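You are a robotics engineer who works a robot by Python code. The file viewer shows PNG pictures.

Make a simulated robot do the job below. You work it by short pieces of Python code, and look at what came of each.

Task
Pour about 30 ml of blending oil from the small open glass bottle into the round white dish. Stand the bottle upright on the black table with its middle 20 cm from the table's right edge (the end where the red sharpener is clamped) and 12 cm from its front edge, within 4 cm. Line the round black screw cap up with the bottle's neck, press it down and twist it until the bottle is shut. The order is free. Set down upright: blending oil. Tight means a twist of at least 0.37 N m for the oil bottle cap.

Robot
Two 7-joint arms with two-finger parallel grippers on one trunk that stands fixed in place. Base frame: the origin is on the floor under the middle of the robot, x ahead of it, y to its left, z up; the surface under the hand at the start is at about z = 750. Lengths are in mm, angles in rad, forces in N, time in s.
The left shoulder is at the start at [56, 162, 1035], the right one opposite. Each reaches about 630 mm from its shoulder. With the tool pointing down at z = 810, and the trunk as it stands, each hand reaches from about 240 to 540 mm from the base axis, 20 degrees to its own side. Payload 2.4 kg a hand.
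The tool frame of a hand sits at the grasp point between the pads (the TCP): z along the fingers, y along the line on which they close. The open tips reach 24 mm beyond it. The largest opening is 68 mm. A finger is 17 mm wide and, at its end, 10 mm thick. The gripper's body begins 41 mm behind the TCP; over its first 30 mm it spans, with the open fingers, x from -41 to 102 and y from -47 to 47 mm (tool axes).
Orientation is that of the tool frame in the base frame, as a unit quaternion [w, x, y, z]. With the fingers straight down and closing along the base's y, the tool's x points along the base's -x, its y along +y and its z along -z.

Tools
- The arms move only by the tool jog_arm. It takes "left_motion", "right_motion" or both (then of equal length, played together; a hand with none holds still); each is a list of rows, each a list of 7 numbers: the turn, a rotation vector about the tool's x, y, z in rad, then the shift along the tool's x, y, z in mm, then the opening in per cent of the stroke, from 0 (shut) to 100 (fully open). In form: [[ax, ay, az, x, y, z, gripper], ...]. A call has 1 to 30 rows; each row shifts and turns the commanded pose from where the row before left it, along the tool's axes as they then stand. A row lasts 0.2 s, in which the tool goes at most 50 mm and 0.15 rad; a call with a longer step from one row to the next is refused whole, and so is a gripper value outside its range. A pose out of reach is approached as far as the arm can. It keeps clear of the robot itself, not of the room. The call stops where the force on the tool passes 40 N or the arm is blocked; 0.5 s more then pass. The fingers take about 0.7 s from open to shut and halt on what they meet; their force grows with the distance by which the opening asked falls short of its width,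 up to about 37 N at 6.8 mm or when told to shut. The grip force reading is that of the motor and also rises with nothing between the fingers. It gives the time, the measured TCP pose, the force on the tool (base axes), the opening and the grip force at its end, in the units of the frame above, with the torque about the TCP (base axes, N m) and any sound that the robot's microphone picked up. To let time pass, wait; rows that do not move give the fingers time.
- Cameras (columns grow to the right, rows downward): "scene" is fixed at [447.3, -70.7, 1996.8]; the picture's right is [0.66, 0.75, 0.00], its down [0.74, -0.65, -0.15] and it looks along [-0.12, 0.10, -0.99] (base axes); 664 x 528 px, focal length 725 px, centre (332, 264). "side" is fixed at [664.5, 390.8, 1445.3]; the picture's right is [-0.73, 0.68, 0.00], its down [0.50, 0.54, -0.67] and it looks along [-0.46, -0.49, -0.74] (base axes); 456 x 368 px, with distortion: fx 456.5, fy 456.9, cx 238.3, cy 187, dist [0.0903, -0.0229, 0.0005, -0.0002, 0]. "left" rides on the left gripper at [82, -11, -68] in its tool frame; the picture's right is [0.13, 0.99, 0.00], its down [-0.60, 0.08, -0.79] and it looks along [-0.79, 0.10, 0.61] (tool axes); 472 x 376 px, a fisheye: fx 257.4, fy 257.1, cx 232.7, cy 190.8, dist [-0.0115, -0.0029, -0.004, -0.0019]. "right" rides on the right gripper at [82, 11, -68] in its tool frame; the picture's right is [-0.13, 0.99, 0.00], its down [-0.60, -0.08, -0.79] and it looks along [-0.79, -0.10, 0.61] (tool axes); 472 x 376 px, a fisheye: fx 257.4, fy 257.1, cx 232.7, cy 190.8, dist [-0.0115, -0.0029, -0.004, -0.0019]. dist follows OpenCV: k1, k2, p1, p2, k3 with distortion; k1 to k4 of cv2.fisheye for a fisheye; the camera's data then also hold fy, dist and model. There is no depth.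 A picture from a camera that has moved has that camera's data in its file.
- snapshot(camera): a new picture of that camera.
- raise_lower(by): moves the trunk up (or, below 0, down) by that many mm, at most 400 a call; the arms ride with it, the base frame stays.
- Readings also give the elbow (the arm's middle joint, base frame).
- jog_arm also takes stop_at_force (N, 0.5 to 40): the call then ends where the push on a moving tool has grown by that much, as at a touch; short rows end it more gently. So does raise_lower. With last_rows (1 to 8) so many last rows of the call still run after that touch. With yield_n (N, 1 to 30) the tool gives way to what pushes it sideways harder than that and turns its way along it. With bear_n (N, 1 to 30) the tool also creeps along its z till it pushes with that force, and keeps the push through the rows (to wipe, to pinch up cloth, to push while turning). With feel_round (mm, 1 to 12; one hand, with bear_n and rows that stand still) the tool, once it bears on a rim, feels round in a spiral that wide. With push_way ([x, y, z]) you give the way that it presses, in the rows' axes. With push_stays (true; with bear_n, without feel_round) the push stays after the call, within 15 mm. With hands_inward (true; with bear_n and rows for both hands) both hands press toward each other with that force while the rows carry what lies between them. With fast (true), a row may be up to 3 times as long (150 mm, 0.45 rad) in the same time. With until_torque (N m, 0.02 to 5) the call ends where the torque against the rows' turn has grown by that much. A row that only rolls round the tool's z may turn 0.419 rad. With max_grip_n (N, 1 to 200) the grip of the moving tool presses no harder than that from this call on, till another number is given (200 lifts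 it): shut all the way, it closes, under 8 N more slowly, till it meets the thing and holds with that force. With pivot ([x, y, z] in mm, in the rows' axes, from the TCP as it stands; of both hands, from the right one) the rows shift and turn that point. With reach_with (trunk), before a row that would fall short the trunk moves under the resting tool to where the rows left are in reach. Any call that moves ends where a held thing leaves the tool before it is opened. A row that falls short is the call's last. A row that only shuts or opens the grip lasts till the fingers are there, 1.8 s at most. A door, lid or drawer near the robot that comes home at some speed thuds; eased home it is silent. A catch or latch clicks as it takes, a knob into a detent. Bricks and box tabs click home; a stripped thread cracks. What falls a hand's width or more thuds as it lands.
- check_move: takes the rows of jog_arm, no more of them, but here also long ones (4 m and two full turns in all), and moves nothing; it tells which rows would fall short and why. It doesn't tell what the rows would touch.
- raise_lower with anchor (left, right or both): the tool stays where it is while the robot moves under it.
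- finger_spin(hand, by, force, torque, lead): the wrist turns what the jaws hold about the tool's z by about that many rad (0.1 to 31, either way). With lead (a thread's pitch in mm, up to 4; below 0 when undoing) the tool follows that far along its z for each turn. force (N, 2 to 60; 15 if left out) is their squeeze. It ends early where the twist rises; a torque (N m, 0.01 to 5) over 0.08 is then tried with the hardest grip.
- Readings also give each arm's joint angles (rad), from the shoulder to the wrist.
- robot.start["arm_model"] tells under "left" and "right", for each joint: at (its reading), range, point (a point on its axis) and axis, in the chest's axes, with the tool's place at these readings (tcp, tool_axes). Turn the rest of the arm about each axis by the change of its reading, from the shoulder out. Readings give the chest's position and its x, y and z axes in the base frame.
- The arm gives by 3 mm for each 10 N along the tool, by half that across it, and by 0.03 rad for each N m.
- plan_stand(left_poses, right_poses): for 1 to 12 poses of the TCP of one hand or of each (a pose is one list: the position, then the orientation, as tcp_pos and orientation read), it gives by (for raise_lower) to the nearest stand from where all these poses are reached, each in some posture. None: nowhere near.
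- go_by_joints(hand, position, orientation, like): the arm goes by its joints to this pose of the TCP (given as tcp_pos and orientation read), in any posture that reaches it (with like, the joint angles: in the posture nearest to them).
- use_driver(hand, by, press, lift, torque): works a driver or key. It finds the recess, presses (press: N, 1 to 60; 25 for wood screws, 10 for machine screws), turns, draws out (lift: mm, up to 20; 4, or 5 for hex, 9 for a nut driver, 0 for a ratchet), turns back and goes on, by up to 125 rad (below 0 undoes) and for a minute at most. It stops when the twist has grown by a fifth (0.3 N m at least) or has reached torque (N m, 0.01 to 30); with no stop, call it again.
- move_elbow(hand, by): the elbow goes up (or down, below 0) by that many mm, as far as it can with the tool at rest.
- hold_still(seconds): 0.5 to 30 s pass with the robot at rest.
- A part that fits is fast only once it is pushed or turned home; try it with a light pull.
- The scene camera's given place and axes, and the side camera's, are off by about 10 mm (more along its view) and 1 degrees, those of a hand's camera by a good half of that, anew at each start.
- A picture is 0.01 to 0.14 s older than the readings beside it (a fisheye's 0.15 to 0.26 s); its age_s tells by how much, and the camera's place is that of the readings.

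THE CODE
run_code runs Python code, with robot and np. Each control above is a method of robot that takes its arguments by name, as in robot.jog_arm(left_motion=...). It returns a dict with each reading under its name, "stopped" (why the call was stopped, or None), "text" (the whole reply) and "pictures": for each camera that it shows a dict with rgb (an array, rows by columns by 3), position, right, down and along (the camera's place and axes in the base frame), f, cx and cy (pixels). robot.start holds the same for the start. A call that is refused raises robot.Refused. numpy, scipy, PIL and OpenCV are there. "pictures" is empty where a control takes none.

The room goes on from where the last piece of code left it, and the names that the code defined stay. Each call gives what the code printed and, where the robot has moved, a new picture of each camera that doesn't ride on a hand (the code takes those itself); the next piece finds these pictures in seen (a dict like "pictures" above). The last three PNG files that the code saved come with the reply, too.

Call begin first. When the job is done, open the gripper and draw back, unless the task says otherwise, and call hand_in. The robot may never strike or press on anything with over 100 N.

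Request:
begin()

```text
The code runs in /workdir/runs/start0.
clock: 0.0
left_tcp_pos: [355.3, 129.1, 1121.5]
left_orientation: [-0.001, -0.001, 1.0, -0.001]
left_force: [0.2, 0.3, 0.1]
left_ft_torque: [-0.02, -0.03, -0.02]
left_grip_width: 68.2
left_grasp_force: 0.1
left_joint angles: [2.475, 0.574, -1.635, 1.379, 2.159, -2.011, 0.92]
left_elbow: [214.3, 269.0, 1178.5]
right_tcp_pos: [360.6, -114.9, 1115.9]
right_orientation: [-0.001, 0.001, 1.0, -0.001]
right_force: [-0.3, 0.4, 0.2]
right_ft_torque: [-0.02, -0.01, 0.01]
right_grip_width: 67.8
right_grasp_force: 0.0
right_joint angles: [2.424, 0.529, -1.583, 1.36, -1.012, 2.011, -2.185]
right_elbow: [226.1, -256.8, 1175.0]
trunk travel left (down, up): [-250.0, 600.0]
chest position: [41.9, -0.5, 1038.5]
chest axes: [[0.9884, 0.0, -0.1521], [0.0, 1.0, -0.0001], [0.1521, 0.0001, 0.9884]]
at 0 s; pictures: scene, side
```

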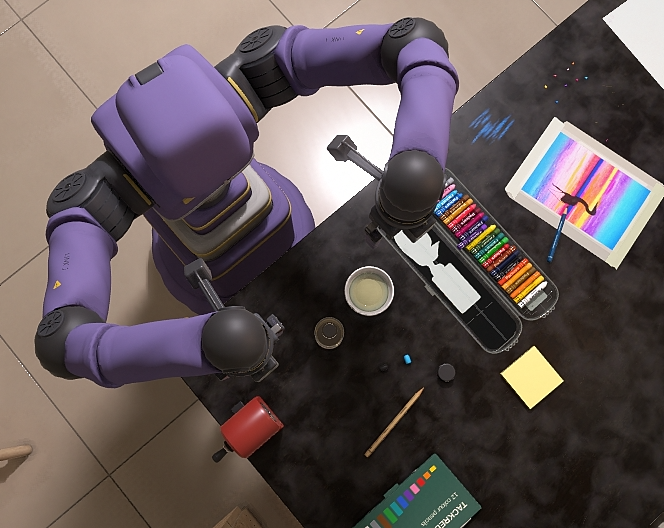

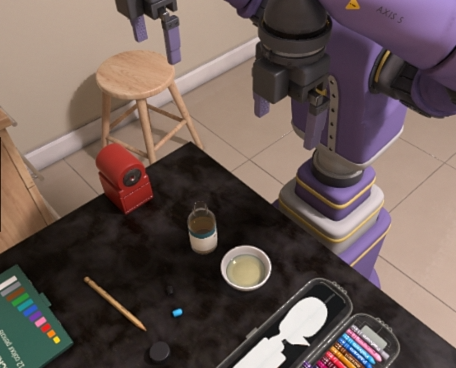

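```python
import cv2, json
from PIL import Image
print(robot.start.keys())
print(robot.start['text'])
for k,v in robot.start['pictures'].items():
    print(k, {kk:(vv if kk!='rgb' else vv.shape) for kk,vv in v.items()})
print(robot.start['arm_model'])
def save(img,name,crop=None,s=1):
    im=Image.fromarray(np.asarray(img).astype(np.uint8))
    if crop: im=im.crop(crop)
    if s!=1: im=im.resize((int(im.width*s),int(im.height*s)),Image.BICUBIC)
    im.save(name)
P0=robot.start['pictures']
save(P0['scene']['rgb'],'a.png',(260,230,500,430),4)
save(P0['side']['rgb'],'b.png',(120,160,320,368),4)
l=robot.snapshot(camera='left'); r=robot.snapshot(camera='right')
print(l['text'])
print({kk:(vv if kk!='rgb' else vv.shape) for kk,vv in r['pictures']['right'].items()})
save(np.hstack([l['pictures']['left']['rgb'],r['pictures']['right']['rgb']]),'c.png',None,1.5)
```

```text
dict_keys(['stopped', 'text', 'clock', 'left_tcp_pos', 'left_orientation', 'left_force', 'left_ft_torque', 'left_grip_width', 'left_grasp_force', 'left_joint angles', 'left_elbow', 'right_tcp_pos', 'right_orientation', 'right_force', 'right_ft_torque', 'right_grip_width', 'right_grasp_force', 'right_joint angles', 'right_elbow', 'trunk travel left (down, up)', 'chest position', 'chest axes', 'pictures', 'arm_model'])
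clock: 0.0
left_tcp_pos: [355.3, 129.1, 1121.5]
left_orientation: [-0.001, -0.001, 1.0, -0.001]
left_force: [0.2, 0.3, 0.1]
left_ft_torque: [-0.02, -0.03, -0.02]
left_grip_width: 68.2
left_grasp_force: 0.1
left_joint angles: [2.475, 0.574, -1.635, 1.379, 2.159, -2.011, 0.92]
left_elbow: [214.3, 269.0, 1178.5]
right_tcp_pos: [360.6, -114.9, 1115.9]
right_orientation: [-0.001, 0.001, 1.0, -0.001]
right_force: [-0.3, 0.4, 0.2]
right_ft_torque: [-0.02, -0.01, 0.01]
right_grip_width: 67.8
right_grasp_force: 0.0
right_joint angles: [2.424, 0.529, -1.583, 1.36, -1.012, 2.011, -2.185]
right_elbow: [226.1, -256.8, 1175.0]
trunk travel left (down, up): [-250.0, 600.0]
chest position: [41.9, -0.5, 1038.5]
chest axes: [[0.9884, 0.0, -0.1521], [0.0, 1.0, -0.0001], [0.1521, 0.0001, 0.9884]]
scene {'position': array([ 447.3,  -70.7, 1996.8]), 'right': array([0.6604, 0.751 , 0.    ]), 'down': array([ 0.742 , -0.6525, -0.1536]), 'along': array([-0.1153,  0.1014, -0.9881]), 'f': 725.3, 'cx': 332.0, 'cy': 264.0, 'age_s': 0.025, 'rgb': (528, 664, 3)}
right {'position': array([ 279.1, -104.6, 1184.4]), 'right': array([ 1.292e-01,  9.916e-01, -5.000e-04]), 'down': array([ 0.604 , -0.0783,  0.7931]), 'along': array([ 0.7865, -0.1028, -0.609 ]), 'f': 257.4, 'cx': 232.7, 'cy': 190.8, 'fy': 257.1, 'dist': array([-0.0115, -0.0029, -0.004 , -0.0019]), 'model': 'fisheye', 'age_s': 0.209, 'rgb': (376, 472, 3)}
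left {'position': array([ 274.5,  118.3, 1188.2]), 'right': array([-1.294e-01,  9.916e-01, -6.000e-04]), 'down': array([0.6054, 0.0795, 0.7919]), 'along': array([ 0.7853,  0.102 , -0.6106]), 'f': 257.4, 'cx': 232.7, 'cy': 190.8, 'fy': 257.1, 'dist': array([-0.0115, -0.0029, -0.004 , -0.0019]), 'model': 'fisheye', 'age_s': 0.242, 'rgb': (376, 472, 3)}
side {'position': array([ 664.5,  390.8, 1445.3]), 'right': array([-0.7345,  0.6786,  0.    ]), 'down': array([ 0.5031,  0.5446, -0.671 ]), 'along': array([-0.4553, -0.4929, -0.7414]), 'f': 456.5, 'cx': 238.3, 'cy': 187.0, 'fy': 456.9, 'dist': array([ 0.0903, -0.0229,  0.0005, -0.0002,  0.    ]), 'model': 'radial', 'age_s': 0.041, 'rgb': (368, 456, 3)}
{'left': {'at': [2.47418, 0.57456, -1.63572, 1.37951, 2.1595, -2.01062, 0.91926], 'range': [[-1.15192, 2.96706], [-0.40143, 2.56563], [-2.56563, 2.56563], [0.03491, 2.51327], [-2.86234, 2.86234], [-2.00713, 2.00713], [-3.00197, 3.00197]], 'point': [[14.4, 101.0, -0.3], [14.4, 162.2, -0.2], [51.5, 201.1, 47.3], [148.0, 270.2, 168.3], [192.9, 237.5, 219.2], [264.4, 129.6, 295.2], [272.9, 129.5, 240.9]], 'axis': [[0.0, -1.0, -0.0001], [-0.7887, -0.0001, 0.6148], [-0.5161, -0.5434, -0.6621], [0.7654, 0.0545, -0.6413], [-0.4757, 0.7191, -0.5066], [-0.7856, -0.6064, -0.1231], [-0.1556, 0.001, 0.9878]], 'slides': [False, False, False, False, False, False, False], 'tcp': [290.2, 129.4, 131.3], 'tool_axes': [[-0.9878, 0.0, -0.1556], [0.0002, 1.0, -0.001], [0.1556, -0.001, -0.9878]]}, 'right': {'at': [2.42426, 0.52814, -1.58336, 1.35979, -1.01299, 2.01027, -2.18498], 'range': [[-1.15192, 2.96706], [-0.40143, 2.56563], [-2.56563, 2.56563], [0.03491, 2.51327], [-2.86234, 2.86234], [-2.00713, 2.00713], [-3.00197, 3.00197]], 'point': [[14.5, -101.2, -0.3], [14.5, -162.3, -0.3], [55.0, -198.5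, 46.6], [158.3, -260.2, 165.9], [202.7, -225.7, 216.1], [270.1, -114.7, 291.5], [278.8, -114.7, 237.1]], 'axis': [[0.0, -1.0, -0.0001], [0.7571, 0.0001, -0.6534], [0.5644, -0.5039, 0.6539], [-0.7529, 0.0108, 0.6581], [0.4494, 0.739, 0.502], [-0.8065, 0.5772, -0.1277], [0.1564, 0.0001, -0.9877]], 'slides': [False, False, False, False, False, False, False], 'tcp': [296.1, -114.7, 127.5], 'tool_axes': [[-0.9877, 0.0011, -0.1564], [0.001, 1.0, 0.0002], [0.1564, 0.0001, -0.9877]]}}
taken
{'position': array([ 279.1, -104.6, 1184.4]), 'right': array([ 1.292e-01,  9.916e-01, -5.000e-04]), 'down': array([ 0.604 , -0.0783,  0.7931]), 'along': array([ 0.7865, -0.1028, -0.609 ]), 'f': 257.4, 'cx': 232.7, 'cy': 190.8, 'fy': 257.1, 'dist': array([-0.0115, -0.0029, -0.004 , -0.0019]), 'model': 'fisheye', 'age_s': 0.209, 'rgb': (376, 472, 3)}
at 0 s; pictures: a.png, b.png, c.png
```

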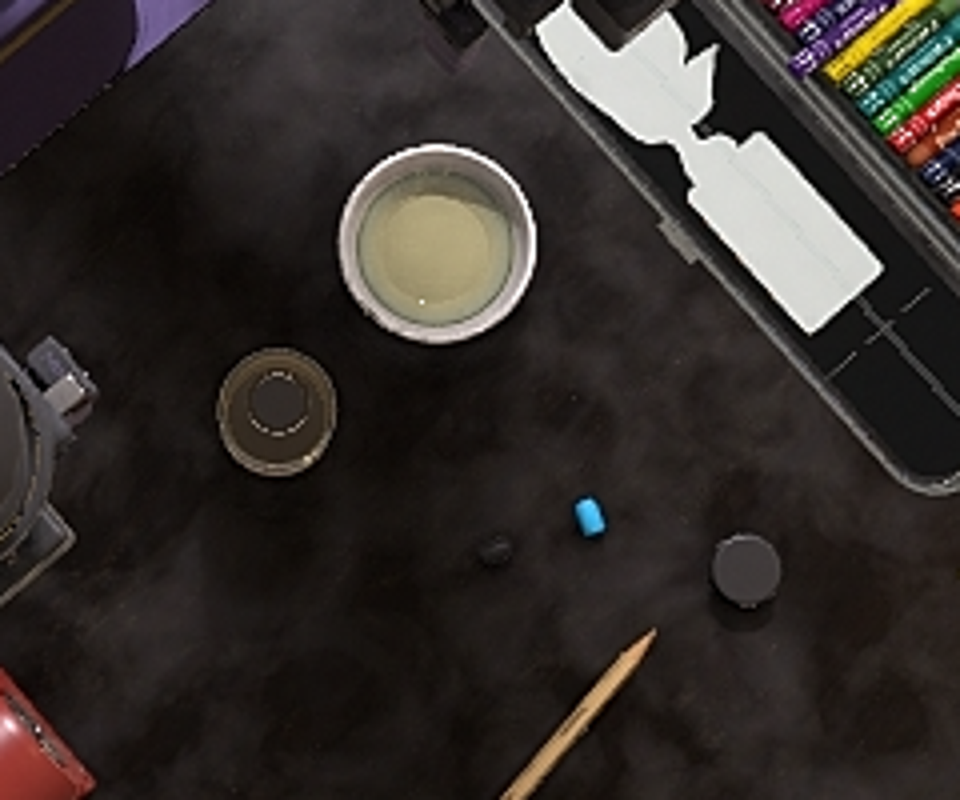

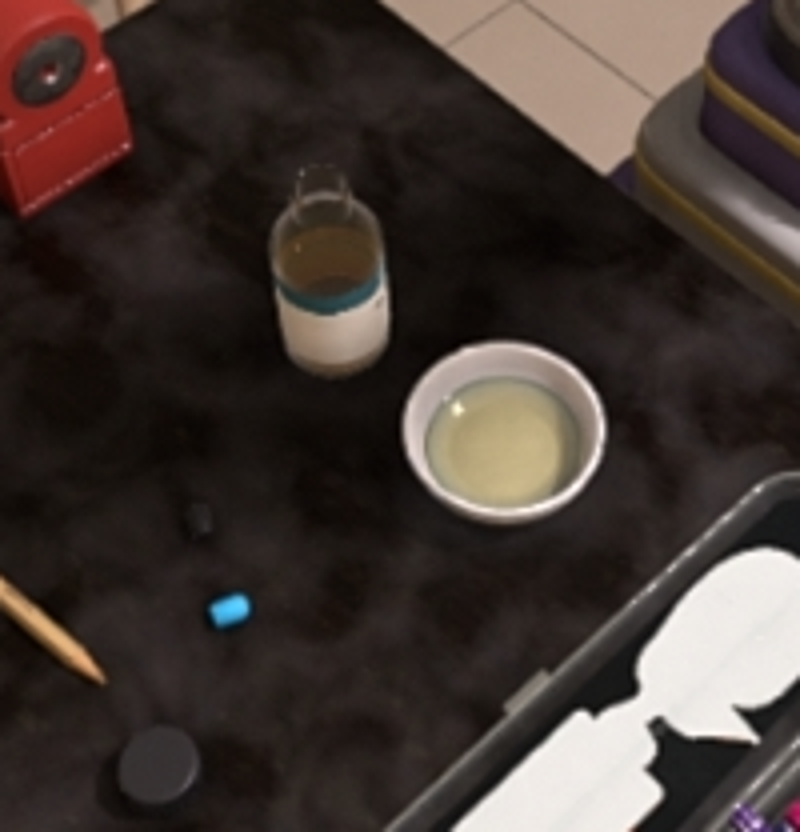

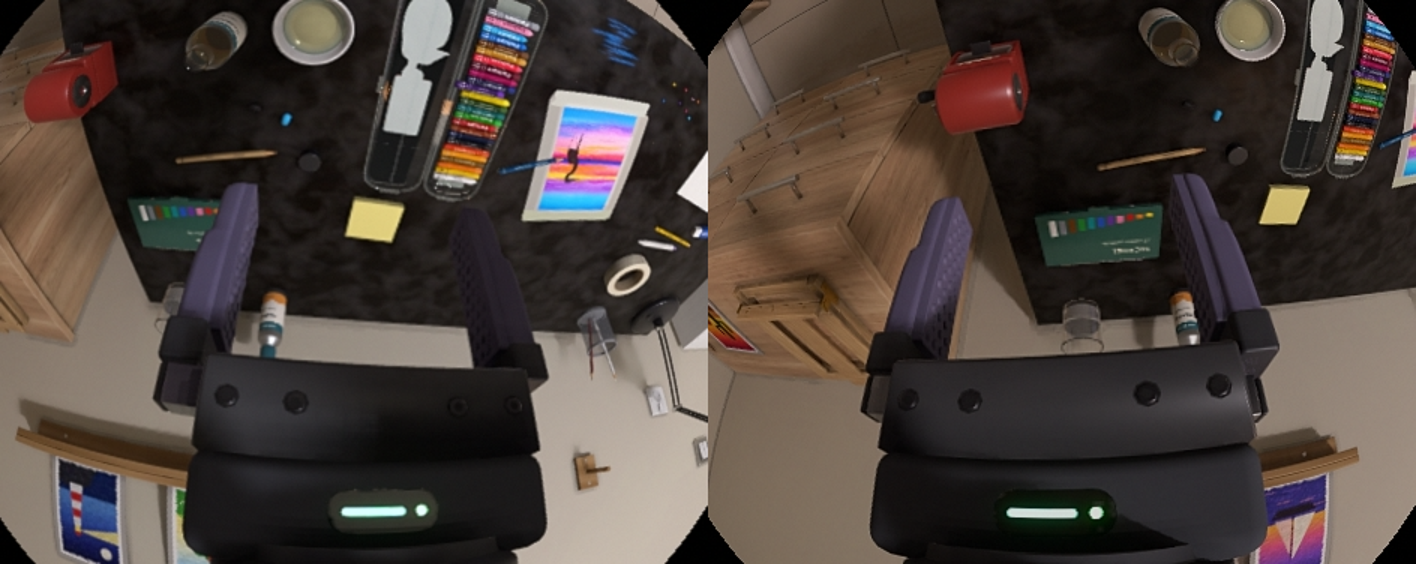

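```python
from scipy.spatial.transform import Rotation as Rot
from scipy.optimize import least_squares
np.set_printoptions(precision=3,suppress=True,linewidth=150)
def camR(c): return np.array([c['right'],c['down'],c['along']],float)
def Kof(c): return np.array([[c['f'],0,c['cx']],[0,c.get('fy',c['f']),c['cy']],[0,0,1.]])
def ray(c,u,v):
    K=Kof(c); p=np.array([[[u,v]]],float)
    if c.get('model')=='fisheye':
        x=(u-c['cx'])/c['f']; y=(v-c['cy'])/c['fy']; rd=np.hypot(x,y); th=rd; k=c['dist']
        for _ in range(30):
            th=rd/(1+k[0]*th**2+k[1]*th**4+k[2]*th**6+k[3]*th**8)
        d=np.array([np.sin(th)*x/max(rd,1e-9),np.sin(th)*y/max(rd,1e-9),np.cos(th)])
    elif c.get('model')=='radial':
        q=cv2.undistortPoints(p,K,np.array(c['dist'],float))[0,0]; d=np.array([q[0],q[1],1])
    else:
        d=np.array([(u-c['cx'])/c['f'],(v-c['cy'])/c['f'],1])
    d=camR(c).T@d
    return d/np.linalg.norm(d)
def proj(c,X):
    X=np.atleast_2d(np.array(X,float)); q=(X-c['position'])@camR(c).T
    if c.get('model')=='fisheye':
        r=np.hypot(q[:,0],q[:,1]); th=np.arctan2(r,q[:,2]); k=c['dist']
        td=th*(1+k[0]*th**2+k[1]*th**4+k[2]*th**6+k[3]*th**8)
        return np.c_[c['cx']+c['f']*td*q[:,0]/np.maximum(r,1e-9), c['cy']+c['fy']*td*q[:,1]/np.maximum(r,1e-9)]
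    d=np.array(c['dist'],float) if c.get('model')=='radial' else np.zeros(5)
    return cv2.projectPoints(q,np.zeros(3),np.zeros(3),Kof(c),d)[0][:,0]
def onz(c,u,v,z):
    d=ray(c,u,v); return c['position']+d*(z-c['position'][2])/d[2]
def tri(obs):
    A=np.zeros((3,3));b=np.zeros(3)
    for c,u,v in obs:
        d=ray(c,u,v);M=np.eye(3)-np.outer(d,d);A+=M;b+=M@c['position']
    X=np.linalg.solve(A,b)
    return X,[np.round(proj(c,X)[0]-[u,v],1) for c,u,v in obs]
S=P0['scene'];D=P0['side'];L0=l['pictures']['left'];R0=r['pictures']['right']
def a(u,v): return (S,260+u/4-0.5,230+v/4-0.5)
def b(u,v): return (D,120+u/4-0.5,160+v/4-0.5)
def cl(u,v): return (L0,u/1.5-0.5,v/1.5-0.5)
def cr(u,v): return (R0,(u-708)/1.5-0.5,v/1.5-0.5)
print('blue',tri([a(590,517),b(230,610),cl(286,119),cr(1218,116)]))
print('blue hands',tri([cl(286,119),cr(1218,116)]))
print('cap top',tri([a(746,569),b(159,760),cl(309,162),cr(1237,156)]))
print('pencil tip',tri([a(656,629),b(105,683),cl(277,153),cr(1205,150)]))
print('dish rim',tri([a(438,243),b(505,430),cl(313,30),cr(1250,28)]))
print('mouth',tri([a(278,403),b(321,180),cr(1186,52)]))
print('corner',tri([(S,181,377),(D,191,142)]))
for p in [(181,377),(228,301),(380,177),(589,0),(248,462),(302,527)]: print(p,onz(S,*p,750))
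for p in [(191,142),(270,203),(456,352),(155,159),(0,252)]: print(p,onz(D,*p,750))
save(S['rgb'],'a.png',(140,260,340,528),4)
```

```text
blue (array([504.517,  61.699, 756.541]), [array([ 5.8, -8.5]), array([-4. ,  0.1]), array([-3.8,  0. ]), array([-3.3, -1.1])])
blue hands (array([505.607,  68.672, 756.224]), [array([-0.1,  0.7]), array([-0. , -0.6])])
cap top (array([562.646,  95.017, 764.125]), [array([ 5.1, -8.7]), array([-4.6,  0.2]), array([-3.5, -0. ]), array([-2.8, -0.9])])
pencil tip (array([558.509,  50.901, 753.472]), [array([ 5.8, -8.1]), array([-4.4,  0.1]), array([-3.6, -0.2]), array([-2.9, -1.2])])
dish rim (array([376.981,  86.245, 779.715]), [array([ 5.2, -7.1]), array([-4.8,  0.5]), array([-4.8, -1.6]), array([-1.3, -0.9])])
mouth (array([384.965, -16.118, 863.241]), [array([ 2.9, -7.2]), array([-4.1, -0.4]), array([-4.9,  0.1])])
corner (array([ 256.356, -245.924,  764.204]), [array([ -1.9, -16.9]), array([-13. ,   1.7])])
(181, 377) [ 278.289 -263.638  750.   ]
(228, 301) [ 231.797 -120.239  750.   ]
(380, 177) [240.804 224.22  750.   ]
(589, 0) [244.837 738.494 750.   ]
(248, 462) [ 460.343 -268.854  750.   ]
(302, 527) [ 598.331 -269.301  750.   ]
(191, 142) [ 223.081 -243.98   750.   ]
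(270, 203) [220.284   2.878 750.   ]
(456, 352) [223.675 400.137 750.   ]
(155, 159) [ 314.61  -254.057  750.   ]
(0, 252) [ 655.352 -245.117  750.   ]
at 0 s; pictures: a.png
```

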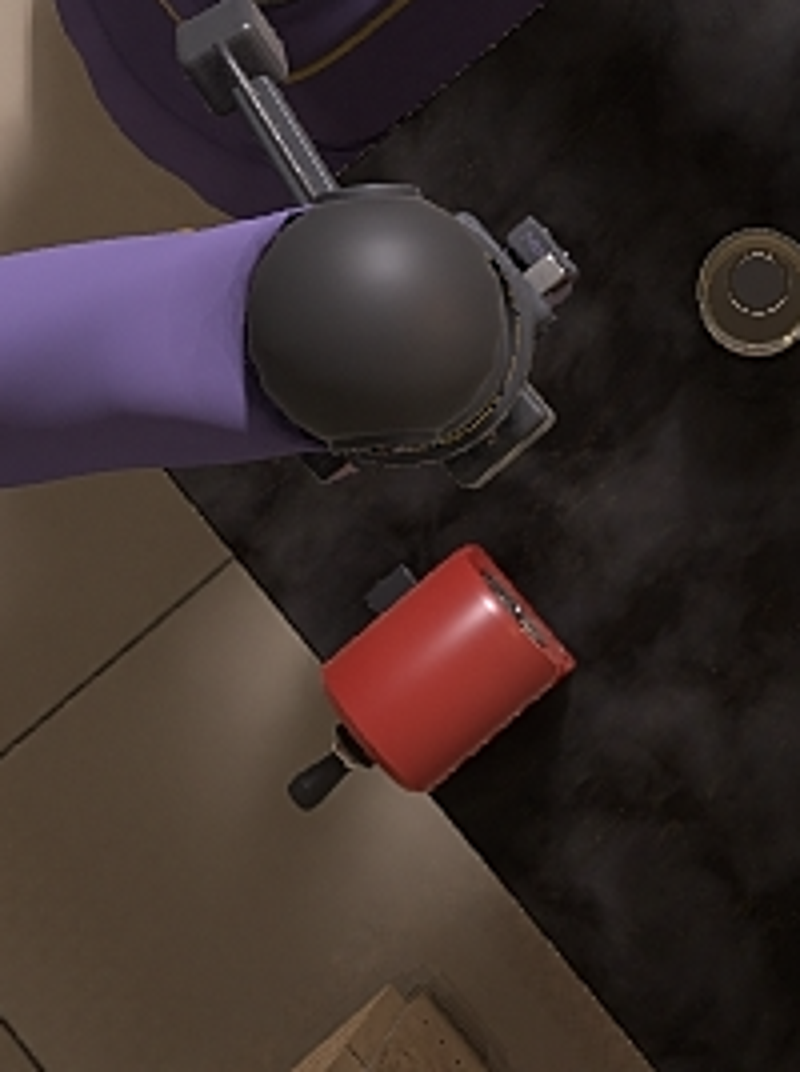

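```python
ST=dict(robot.start)
def upd(res):
    global ST
    for k,v in res.items():
        if k not in('pictures',): ST[k]=v
    return res
def q2R(q): return Rot.from_quat([q[1],q[2],q[3],q[0]]).as_matrix()
def R2q(R):
    q=Rot.from_matrix(R).as_quat(); return [float(q[3]),float(q[0]),float(q[1]),float(q[2])]
def pose(h): return np.array(ST[h+'_tcp_pos'],float), q2R(ST[h+'_orientation'])
GR={'left':100,'right':100}
def rows_for(p0,R0,wps,g,step=30,astep=0.1,n=None):
    rows=[];p=np.array(p0,float);R=R0
    for (p1,R1) in wps:
        p1=np.array(p1,float)
        rv=Rot.from_matrix(R.T@R1).as_rotvec()
        m=n or max(1,int(np.ceil(max(np.linalg.norm(p1-p)/step,np.linalg.norm(rv)/astep))))
        dp=(p1-p)/m; dR=Rot.from_rotvec(rv/m).as_matrix()
        for i in range(m):
            rows.append([float(x) for x in list(rv/m)+list(R.T@dp)+[g]]); R=R@dR
        p=p1
    return rows
def brief(res,h):
    print(h,'t',res.get('clock'),'pos',res[h+'_tcp_pos'],'q',res[h+'_orientation'],'F',res[h+'_force'],'T',res[h+'_ft_torque'],'w',res[h+'_grip_width'],'gf',res[h+'_grasp_force'],'stop',res['stopped'])
def goto(h,p1,R1=None,g=None,step=30,astep=0.1,quiet=False,**kw):
    p,R=pose(h)
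    if R1 is None:R1=R
    if g is not None: GR[h]=g
    rows=rows_for(p,R,[(p1,R1)],GR[h],step,astep)
    for i in range(0,len(rows),30):
        res=upd(robot.jog_arm(**{h+'_motion':rows[i:i+30]},**kw))
        if res['stopped']: print(res['text']);break
    p,R=pose(h)
    if not quiet:
        brief(res,h); print('   err',p-np.array(p1),Rot.from_matrix(R@R1.T).as_rotvec(),'joints',res[h+'_joint angles'])
    return res
def check(h,wps):
    p,R=pose(h)
    rows=rows_for(p,R,wps,GR[h],n=1)
    res=robot.check_move(**{h+'_motion':rows}); print(res['text']); return res
def Rz(a): return Rot.from_euler('z',a,degrees=True).as_matrix()
def Ry(a): return Rot.from_euler('y',a,degrees=True).as_matrix()
def Rx(a): return Rot.from_euler('x',a,degrees=True).as_matrix()
RD=np.diag([-1.,1,-1])
SN=[]
def snap(h):
    c=dict(robot.snapshot(camera=h)['pictures'][h]); c['name']=h
    if h in('left','right'): c['tp'],c['tR']=pose(h)
    SN.append(c); return c
cL=snap('left');cR=snap('right')
check('right',[([330,-80,1000],RD@np.eye(3))])
check('left',[([330,130,1000],RD)])
res=goto('right',[330,-110,1010],Ry(20)@RD)
print(res['text'])
c1=snap('right')
res=goto('left',[330,130,1010],Ry(20)@RD)
c2=snap('left')
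save(np.hstack([c2['rgb'],c1['rgb']]),'c.png',None,2)
```

```text
every row is in reach
every row is in reach
right t 1.9 pos [326.9, -110.3, 1010.4] q [-0.172, -0.001, 0.985, 0.002] F [-0.1, -0.6, -0.1] T [0.04, -0.04, 0.0] w 67.8 gf 0.0 stop None
   err [-3.1 -0.3  0.4] [ 0.004 -0.003  0.001] joints [2.332, 0.611, -1.873, 1.648, -0.789, 1.792, -2.136]
clock: 1.9
left_tcp_pos: [355.5, 129.1, 1121.1]
left_orientation: [-0.001, -0.001, 1.0, -0.001]
left_force: [0.5, 0.3, 0.3]
left_ft_torque: [0.04, -0.02, 0.02]
left_grip_width: 68.2
left_grasp_force: 0.0
left_joint angles: [2.475, 0.572, -1.635, 1.377, 2.161, -2.012, 0.918]
left_elbow: [219.2, 268.5, 1181.2]
right_tcp_pos: [326.9, -110.3, 1010.4]
right_orientation: [-0.172, -0.001, 0.985, 0.002]
right_force: [-0.1, -0.6, -0.1]
right_ft_torque: [0.04, -0.04, 0.0]
right_grip_width: 67.8
right_grasp_force: 0.0
right_joint angles: [2.332, 0.611, -1.873, 1.648, -0.789, 1.792, -2.136]
right_elbow: [233.4, -276.3, 1145.9]
right joints allow a turn about the tool's z of: [5.585, -0.873]
trunk travel left (down, up): [-250.0, 600.0]
chest position: [42.1, 0.3, 1035.9]
chest axes: [[0.9883, 0.0, -0.1527], [0.0, 1.0, 0.0], [0.1527, 0.0, 0.9883]]
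left t 3.9 pos [325.4, 131.8, 1008.0] q [-0.173, 0.0, 0.985, -0.001] F [-0.2, 0.4, -0.6] T [-0.02, 0.01, 0.0] w 68.2 gf 0.0 stop None
   err [-4.6  1.8 -2. ] [-0.002 -0.001  0.   ] joints [2.304, 0.686, -1.848, 1.674, 2.311, -1.833, 0.984]
at 4 s; pictures: scene, side, c.png
```

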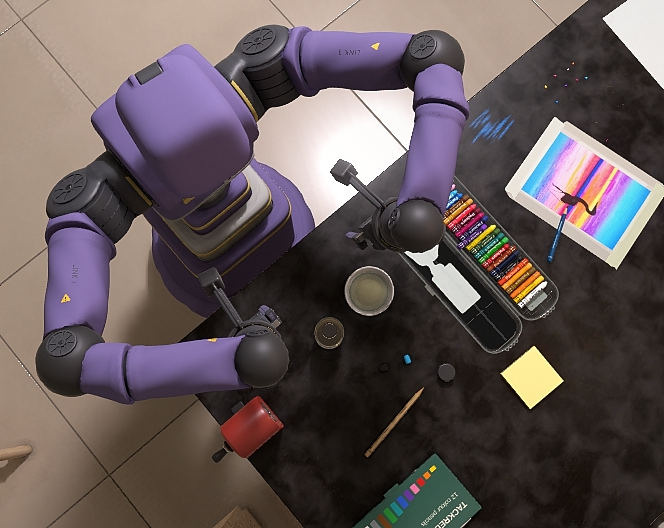

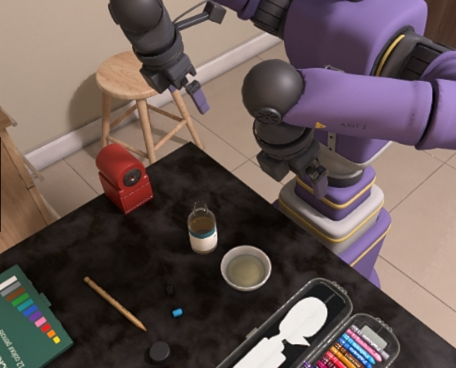

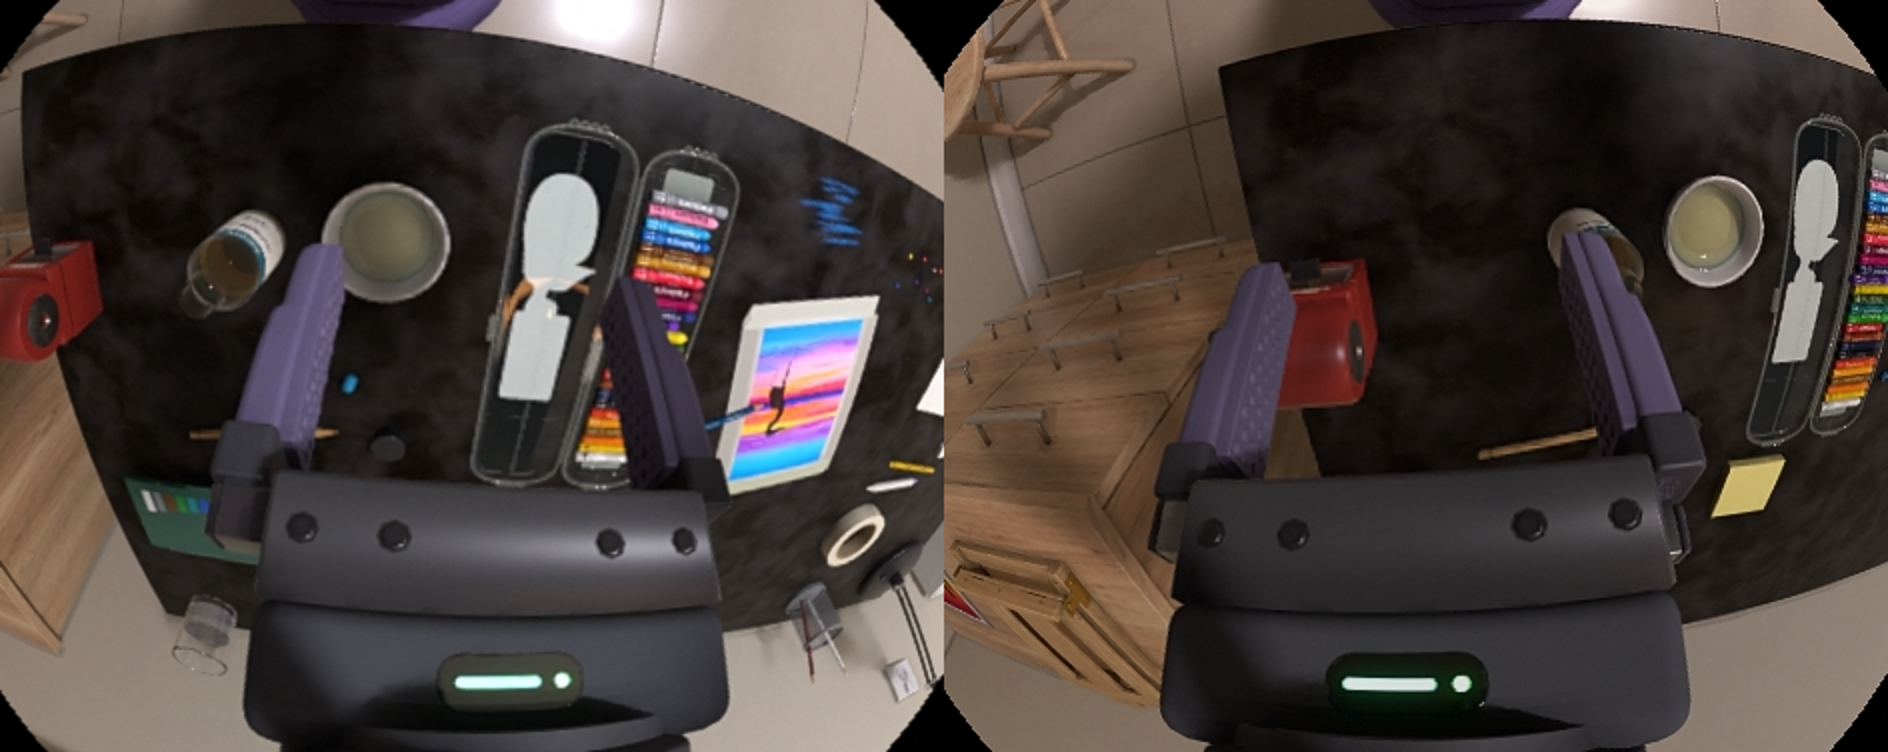

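```python
views=[]
for p,R in [([330,130,960],Ry(20)@RD),([330,130,960],Rz(-35)@Ry(15)@RD),([400,150,960],Rz(-35)@Ry(25)@RD),([420,150,960],Rz(15)@Ry(20)@RD),([330,200,1000],Rz(-20)@Ry(5)@RD)]:
    goto('left',p,R); robot.hold_still(seconds=0.5); views.append(snap('left'))
for p,R in [([330,-60,960],Ry(20)@RD),([330,-60,960],Rz(35)@Ry(15)@RD),([400,-40,960],Rz(35)@Ry(25)@RD),([420,-20,980],Rz(-10)@Ry(20)@RD),([330,-120,1000],Rz(20)@Ry(5)@RD)]:
    goto('right',p,R); robot.hold_still(seconds=0.5); views.append(snap('right'))
save(np.vstack([np.hstack([v['rgb'] for v in views[i:i+4]]+[np.zeros((376,472,3),np.uint8)]*(4-len(views[i:i+4]))) for i in (0,4,8)]),'c.png')
```

```text
left t 4.8 pos [332.8, 128.3, 960.4] q [-0.175, 0.0, 0.985, 0.001] F [-0.7, 0.3, -0.4] T [0.02, -0.04, 0.03] w 68.2 gf 0.0 stop None
   err [ 2.8 -1.7  0.4] [ 0.002  0.003 -0.   ] joints [2.229, 0.688, -1.92, 1.726, 2.236, -1.705, 0.965]
left t 7.2 pos [329.2, 129.6, 960.4] q [-0.124, 0.3, 0.945, 0.038] F [0.1, -0.6, 0.7] T [0.0, 0.0, -0.03] w 68.2 gf 0.1 stop None
   err [-0.8 -0.4  0.4] [-0.003  0.    -0.004] joints [2.21, 0.679, -1.836, 1.848, 2.068, -1.747, 0.503]
left t 8.9 pos [399.7, 152.0, 960.0] q [-0.204, 0.292, 0.932, 0.067] F [0.4, 0.4, 0.3] T [0.02, -0.01, -0.01] w 68.2 gf 0.1 stop None
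   err [-0.3  2.   0. ] [ 0.003 -0.006  0.002] joints [2.14, 0.419, -1.984, 1.232, 2.051, -1.922, 0.115]
left t 12.4 pos [420.6, 149.6, 959.8] q [-0.176, -0.128, 0.976, -0.022] F [-0.1, 0.0, 0.1] T [-0.04, 0.01, -0.04] w 68.2 gf 0.1 stop None
   err [ 0.6 -0.4 -0.2] [ 0.     0.008 -0.001] joints [2.133, 0.476, -2.011, 1.072, 2.253, -1.796, 0.794]
left t 15.3 pos [329.5, 199.5, 1001.1] q [-0.042, 0.172, 0.984, 0.009] F [-0.5, -0.2, 0.0] T [0.02, 0.01, 0.0] w 68.2 gf 0.1 stop None
   err [-0.5 -0.5  1.1] [ 0.003 -0.002  0.003] joints [2.436, 0.97, -1.92, 1.892, 2.056, -1.765, 0.538]
right t 17.3 pos [330.3, -60.1, 957.7] q [-0.174, -0.001, 0.985, 0.0] F [0.4, 0.4, 0.0] T [0.01, 0.01, -0.03] w 67.8 gf 0.1 stop None
   err [ 0.3 -0.1 -2.3] [0.    0.001 0.002] joints [2.19, 0.463, -1.881, 1.656, -0.852, 1.614, -2.051]
right t 19.7 pos [330.7, -60.4, 961.7] q [-0.124, -0.295, 0.946, -0.041] F [0.0, 0.4, 0.0] T [0.01, -0.01, 0.01] w 67.8 gf 0.1 stop None
   err [ 0.7 -0.4  1.7] [-0.004 -0.002 -0.006] joints [2.18, 0.421, -1.805, 1.717, -1.012, 1.695, -2.515]
right t 21.3 pos [401.1, -41.5, 959.1] q [-0.206, -0.294, 0.931, -0.062] F [0.1, 0.1, 0.9] T [0.01, 0.01, 0.01] w 67.8 gf 0.0 stop None
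   err [ 1.1 -1.5 -0.9] [ 0.006  0.001 -0.   ] joints [2.039, 0.061, -1.85, 0.948, -1.058, 1.972, -2.894]
right t 24.6 pos [418.2, -17.6, 979.8] q [-0.174, 0.083, 0.981, 0.014] F [-1.0, -0.1, 0.3] T [0.0, -0.02, 0.0] w 67.8 gf 0.2 stop None
   err [-1.8  2.4 -0.2] [-0.001  0.002  0.006] joints [2.091, 0.051, -1.894, 0.777, -0.831, 1.857, -2.244]
right t 27.5 pos [331.1, -121.2, 1000.3] q [-0.042, -0.171, 0.984, -0.009] F [0.0, -0.1, 0.8] T [0.01, -0.03, -0.02] w 67.8 gf 0.2 stop None
   err [ 1.1 -1.2  0.3] [-0.003 -0.002 -0.005] joints [2.334, 0.728, -1.792, 1.871, -1.026, 1.689, -2.374]
at 28 s; pictures: scene, side, c.png
```

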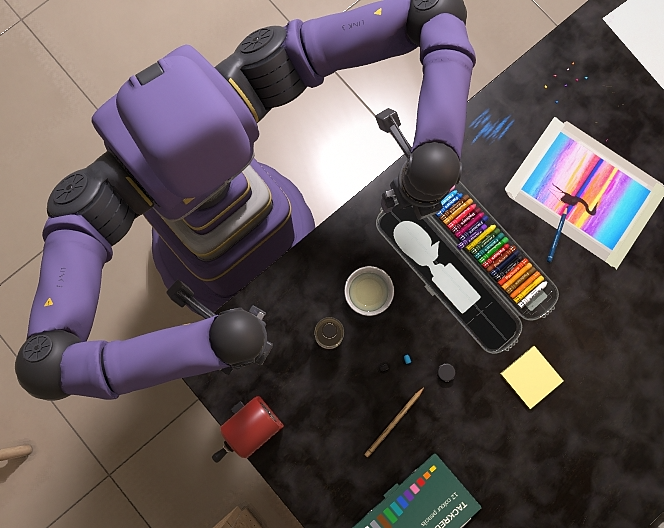

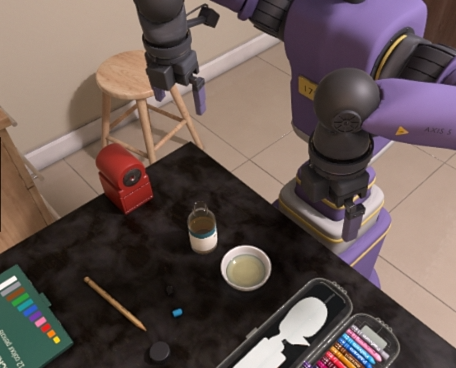

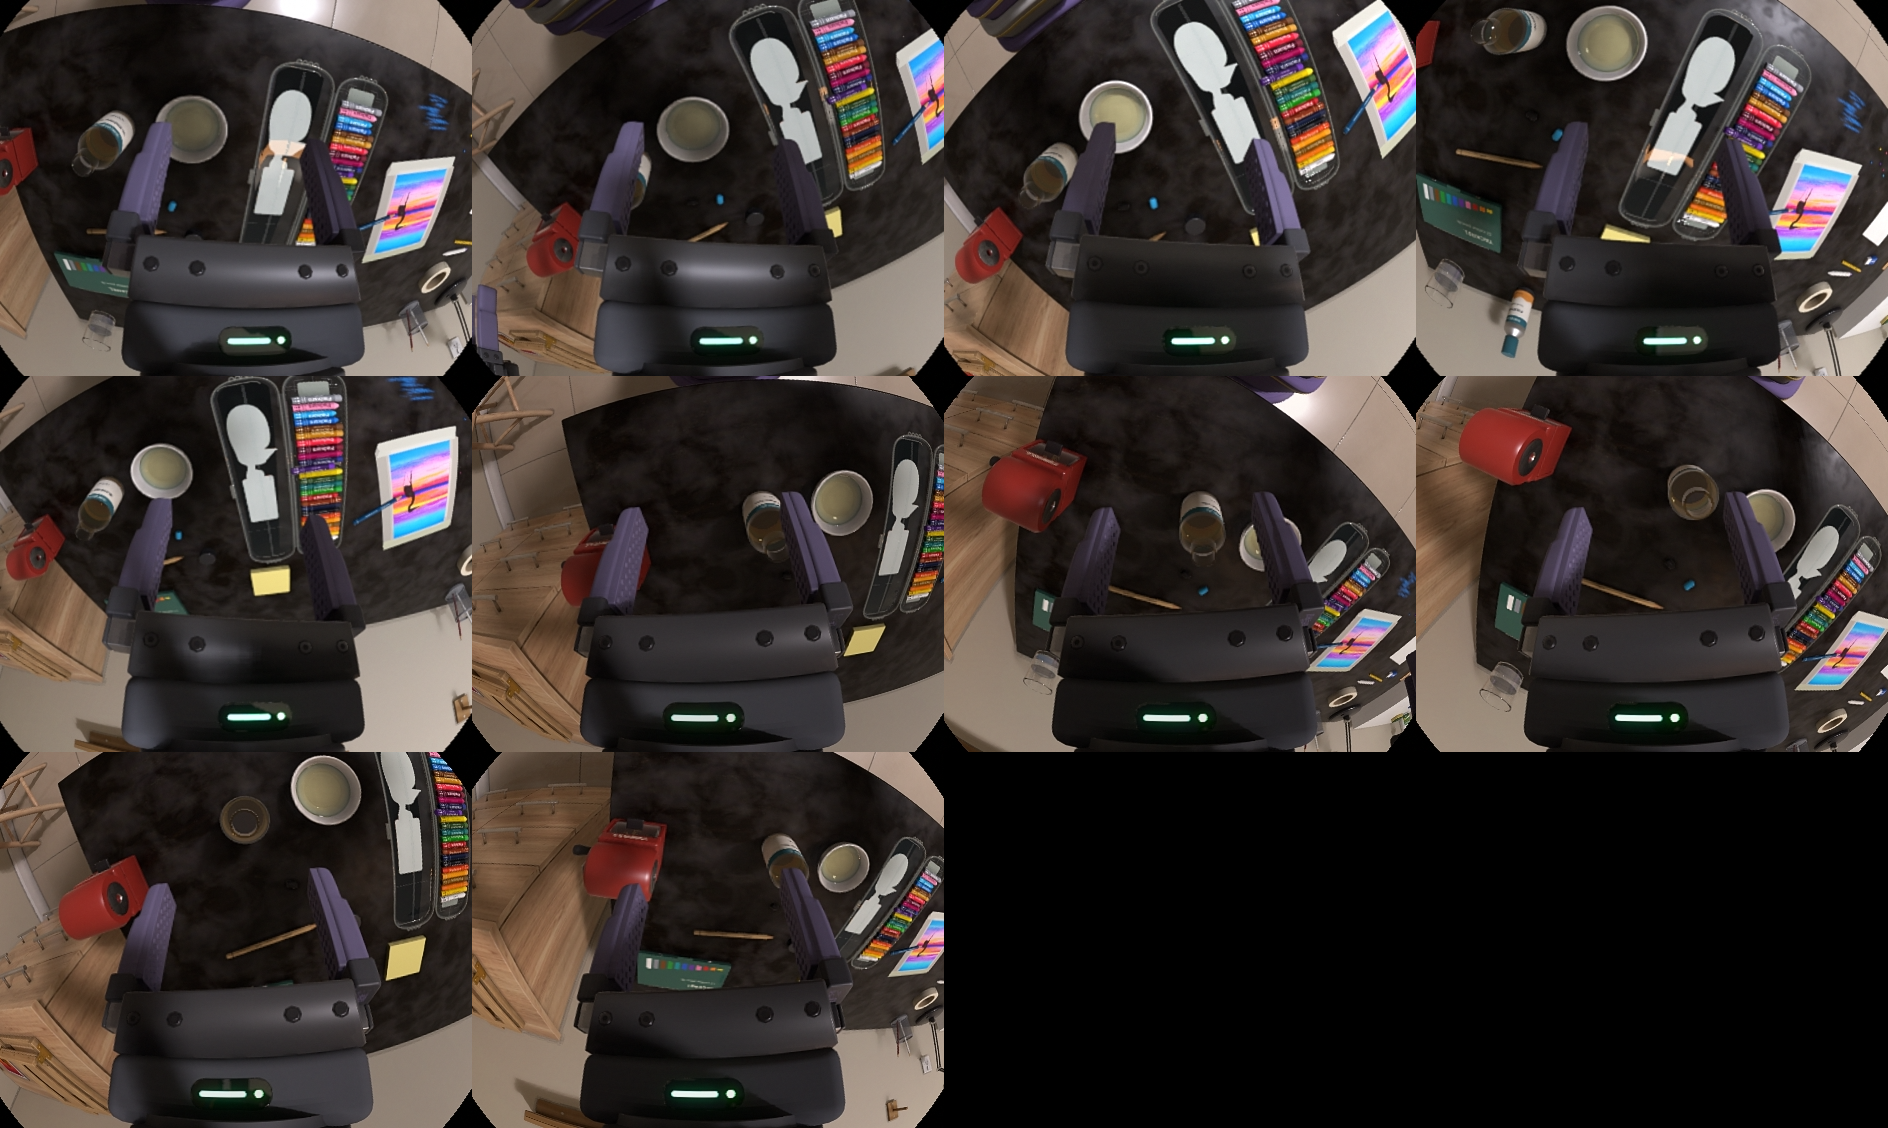

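```python
xs=np.arange(200,760,1.0); ys=np.arange(-280,620,1.0)
GX,GY=np.meshgrid(xs,ys,indexing='ij')
def gmask(name):
    m=np.ones((376,472),np.uint8)*255
    if name=='left':
        cv2.fillPoly(m,[np.array([[150,115],[178,115],[178,232],[295,236],[298,132],[328,132],[372,230],[372,376],[115,376],[95,275],[105,205]])],0)
    else:
        cv2.fillPoly(m,[np.array([[148,125],[182,125],[170,232],[315,222],[303,110],[335,110],[385,205],[392,280],[380,376],[100,376],[95,240]])],0)
    yy,xx=np.mgrid[:376,:472]; m[np.hypot(xx-232.7,yy-190.8)>255]=0
    return m
def ortho(c,z=752):
    uv=proj(c,np.c_[GX.ravel(),GY.ravel(),np.full(GX.size,z)]).reshape(GX.shape+(2,)).astype(np.float32)
    im=cv2.remap(np.asarray(c['rgb']).astype(np.uint8),uv[...,0],uv[...,1],cv2.INTER_CUBIC)
    m=gmask(c['name']) if c['name'] in('left','right') else np.ones(c['rgb'].shape[:2],np.uint8)*255
    mm=cv2.remap(m,uv[...,0],uv[...,1],cv2.INTER_NEAREST)
    return im,cv2.erode(mm,np.ones((9,9),np.uint8))
Sc=dict(seen['scene']);Sc['name']='scene';Sd=dict(seen['side']);Sd['name']='side'
CV=[c for c in SN]+[Sc,Sd]
sift=cv2.SIFT_create(contrastThreshold=0.015)
FE=[]
for c in CV:
    im,m=ortho(c); g=cv2.cvtColor(im,cv2.COLOR_RGB2GRAY); g=(255*(g/255.)**0.6).astype(np.uint8)
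    kp,de=sift.detectAndCompute(g,m)
    pts=np.array([k.pt for k in kp]); X=np.c_[200+pts[:,1],-280+pts[:,0],np.full(len(pts),752)]
    FE.append((X,proj(c,X),de,np.array([k.size for k in kp])))
M=[]
bf=cv2.BFMatcher()
for i in range(len(CV)):
    for j in range(i+1,len(CV)):
        for m1,m2 in bf.knnMatch(FE[i][2],FE[j][2],k=2):
            if m1.distance<0.7*m2.distance and np.linalg.norm(FE[i][0][m1.queryIdx]-FE[j][0][m1.trainIdx])<35 and FE[i][3][m1.queryIdx]<25:
                M.append((i,j,FE[i][1][m1.queryIdx],FE[j][1][m1.trainIdx]))
print(len(M))
# rays in camera frame
def rayc(c,uv): return camR(c)@ray(c,*uv)
I=np.array([m[0] for m in M]);J=np.array([m[1] for m in M])
RI=np.array([rayc(CV[m[0]],m[2]) for m in M]);RJ=np.array([rayc(CV[m[1]],m[3]) for m in M])
NAMES=['left','right','scene','side']
def adj(c,par):
    k=NAMES.index(c['name']);d=par[6*k:6*k+6];R=camR(c)
    R2=Rot.from_rotvec(d[:3]).as_matrix()@R
    c2=dict(c);c2['position']=c['position']+R.T@d[3:];c2['right'],c2['down'],c2['along']=R2
    return c2
def resid(par,full=False):
    cs=[adj(c,par) for c in CV];Pp=np.array([c['position'] for c in cs]);Rr=np.array([camR(c) for c in cs]);ff=np.array([c['f'] for c in cs])
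    d1=np.einsum('nij,ni->nj',Rr[I],RI);d2=np.einsum('nij,ni->nj',Rr[J],RJ)
    p1=Pp[I];p2=Pp[J];w=p1-p2
    bb=(d1*d2).sum(1);dd=(d1*w).sum(1);e=(d2*w).sum(1);den=1-bb**2
    t1=(bb*e-dd)/den;t2=(e-bb*dd)/den
    n=np.cross(d1,d2);n/=np.linalg.norm(n,axis=1)[:,None]
    s1=(752-p1[:,2])/d1[:,2];s2=(752-p2[:,2])/d2[:,2]
    r=(w*n).sum(1)/np.hypot(s1/ff[I],s2/ff[J])
    if full: return r,(p1+d1*t1[:,None]+p2+d2*t2[:,None])/2,np.sqrt(den)
    sig=np.array(([0.01]*3+[4]*3)*2+([0.02]*3+[12]*3)*2)
    return np.r_[r/0.5,par/sig]
sol=least_squares(resid,np.zeros(24),loss='soft_l1',x_scale=np.array(([0.01]*3+[4]*3)*4))
sol=least_squares(resid,sol.x,loss='cauchy',x_scale=np.array(([0.01]*3+[4]*3)*4))
PAR=sol.x;print(PAR.reshape(4,6))
r0,_,_=resid(np.zeros(24),True);r1,X,sn=resid(PAR,True)
print(np.median(abs(r0)),np.median(abs(r1)))
ok=(abs(r1)<1)&(sn>0.25)
print(np.histogram(X[ok,2],bins=np.arange(736,780,2)))
for k in range(len(CV)): print(k,CV[k]['name'],((I==k)|(J==k)).sum(),np.median(abs(r1[(I==k)|(J==k)])))
```

```text
10630
[[  0.013   0.002   0.004  -3.181   3.738 -10.059]
 [  0.      0.016  -0.003  -0.094   7.396  -5.354]
 [ -0.026  -0.013   0.008  -3.288  21.309 -16.761]
 [  0.004   0.002  -0.014  -5.901   1.574 -11.456]]
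code5:54: RuntimeWarning: invalid value encountered in sqrt
  if full: return r,(p1+d1*t1[:,None]+p2+d2*t2[:,None])/2,np.sqrt(den)
1.0046203535498313 0.2889496758684943
(array([  1,   1,   1,  19,  67, 191, 544, 889, 695, 370, 364, 439, 662, 352, 204,  77,  13,   4,   2,   2,   7]), array([736, 738, 740, 742, 744, 746, 748, 750, 752, 754, 756, 758, 760, 762, 764, 766, 768, 770, 772, 774, 776, 778]))
0 left 1868 0.2303646263771208
1 right 875 0.29377125931891146
2 right 946 0.4556608472632138
3 left 1738 0.45584127148748066
4 left 1766 0.30035725278338266
5 left 1839 0.2573752862220567
6 left 1742 0.28948720815660356
7 left 1565 0.19972717992718422
8 left 1886 0.326409049863562
9 right 1010 0.44851915172622964
10 right 1149 0.28534929158040495
11 right 1335 0.22368854381263303
12 right 854 0.2750411293715856
13 right 1239 0.2658527323721752
14 scene 701 0.26396990971224277
15 side 747 0.254877755145583
at 28 s; pictures: none, as the robot has not moved
```

```python
def A(c): return adj(c,PAR)
def draw(c,curves,crop=None,s=3,gamma=1.0,cols=None,th=1):
    im=np.asarray(c['rgb']).astype(np.float32)
    im=(255*(im/255)**gamma).astype(np.uint8)
    x0,y0,x1,y1=crop or (0,0,im.shape[1],im.shape[0])
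    Mx=np.array([[s,0,-x0*s+(s-1)/2],[0,s,-y0*s+(s-1)/2]],float)
    im=cv2.warpAffine(im,Mx,(int((x1-x0)*s),int((y1-y0)*s)),flags=cv2.INTER_CUBIC)
    ca=A(c)
    for k,cv in enumerate(curves):
        uv=proj(ca,cv); uv=uv*s+Mx[:,2]
        col=(cols[k] if cols else (0,255,0))
        for p in uv:
            if np.all(np.abs(p)<1e4): cv2.circle(im,(int(round(p[0])),int(round(p[1]))),th,col,-1)
    return im
def circ(x,y,z,r,n=48):
    t=np.linspace(0,2*np.pi,n,endpoint=False);return np.c_[x+r*np.cos(t),y+r*np.sin(t),np.full(n,z)]
def fing(c,w=34):
    out=[]
    for sy in(-1,1):
        pts=[[x,sy*y,24] for x in np.linspace(-8.5,8.5,8) for y in (w,w+10)]+[[8.5,sy*w,z] for z in np.linspace(-41,24,20)]
        out.append(np.array(pts)@c['tR'].T+c['tp'])
    return out
save(np.vstack([draw(views[4],fing(views[4]),(90,100,390,260),4,0.7),draw(views[8],fing(views[8]),(90,100,390,260),4,0.7)]),'a.png')
def around(c,X,hw=55):
    u,v=proj(A(c),X)[0];return (int(u)-hw,int(v)-hw,int(u)+hw,int(v)+hw)
VV=[views[0],views[2],views[3],views[4],views[6],views[7],views[8],Sd]
ims=[draw(c,[],around(c,[385,-16,805],50),4.5,0.6) for c in VV]
print([around(c,[385,-16,805],50) for c in VV])
save(np.vstack([np.hstack(ims[:4]),np.hstack(ims[4:])]),'b.png')
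VD=[views[1],views[2],views[3],views[4],views[5],views[9],views[8],Sd]
ims=[draw(c,[],around(c,[377,86,770],50),4.5,0.8) for c in VD]
print([around(c,[377,86,770],50) for c in VD])
save(np.vstack([np.hstack(ims[:4]),np.hstack(ims[4:])]),'c.png')
```

```text
[(49, 86, 149, 186), (48, 120, 148, 220), (41, -28, 141, 72), (42, 79, 142, 179), (207, 93, 307, 193), (224, 56, 324, 156), (188, 11, 288, 111), (153, 172, 253, 272)]
[(166, 75, 266, 175), (118, 62, 218, 162), (139, -13, 239, 87), (108, 42, 208, 142), (315, 71, 415, 171), (319, 60, 419, 160), (270, -16, 370, 84), (196, 216, 296, 316)]
at 28 s; pictures: a.png, b.png, c.png
```

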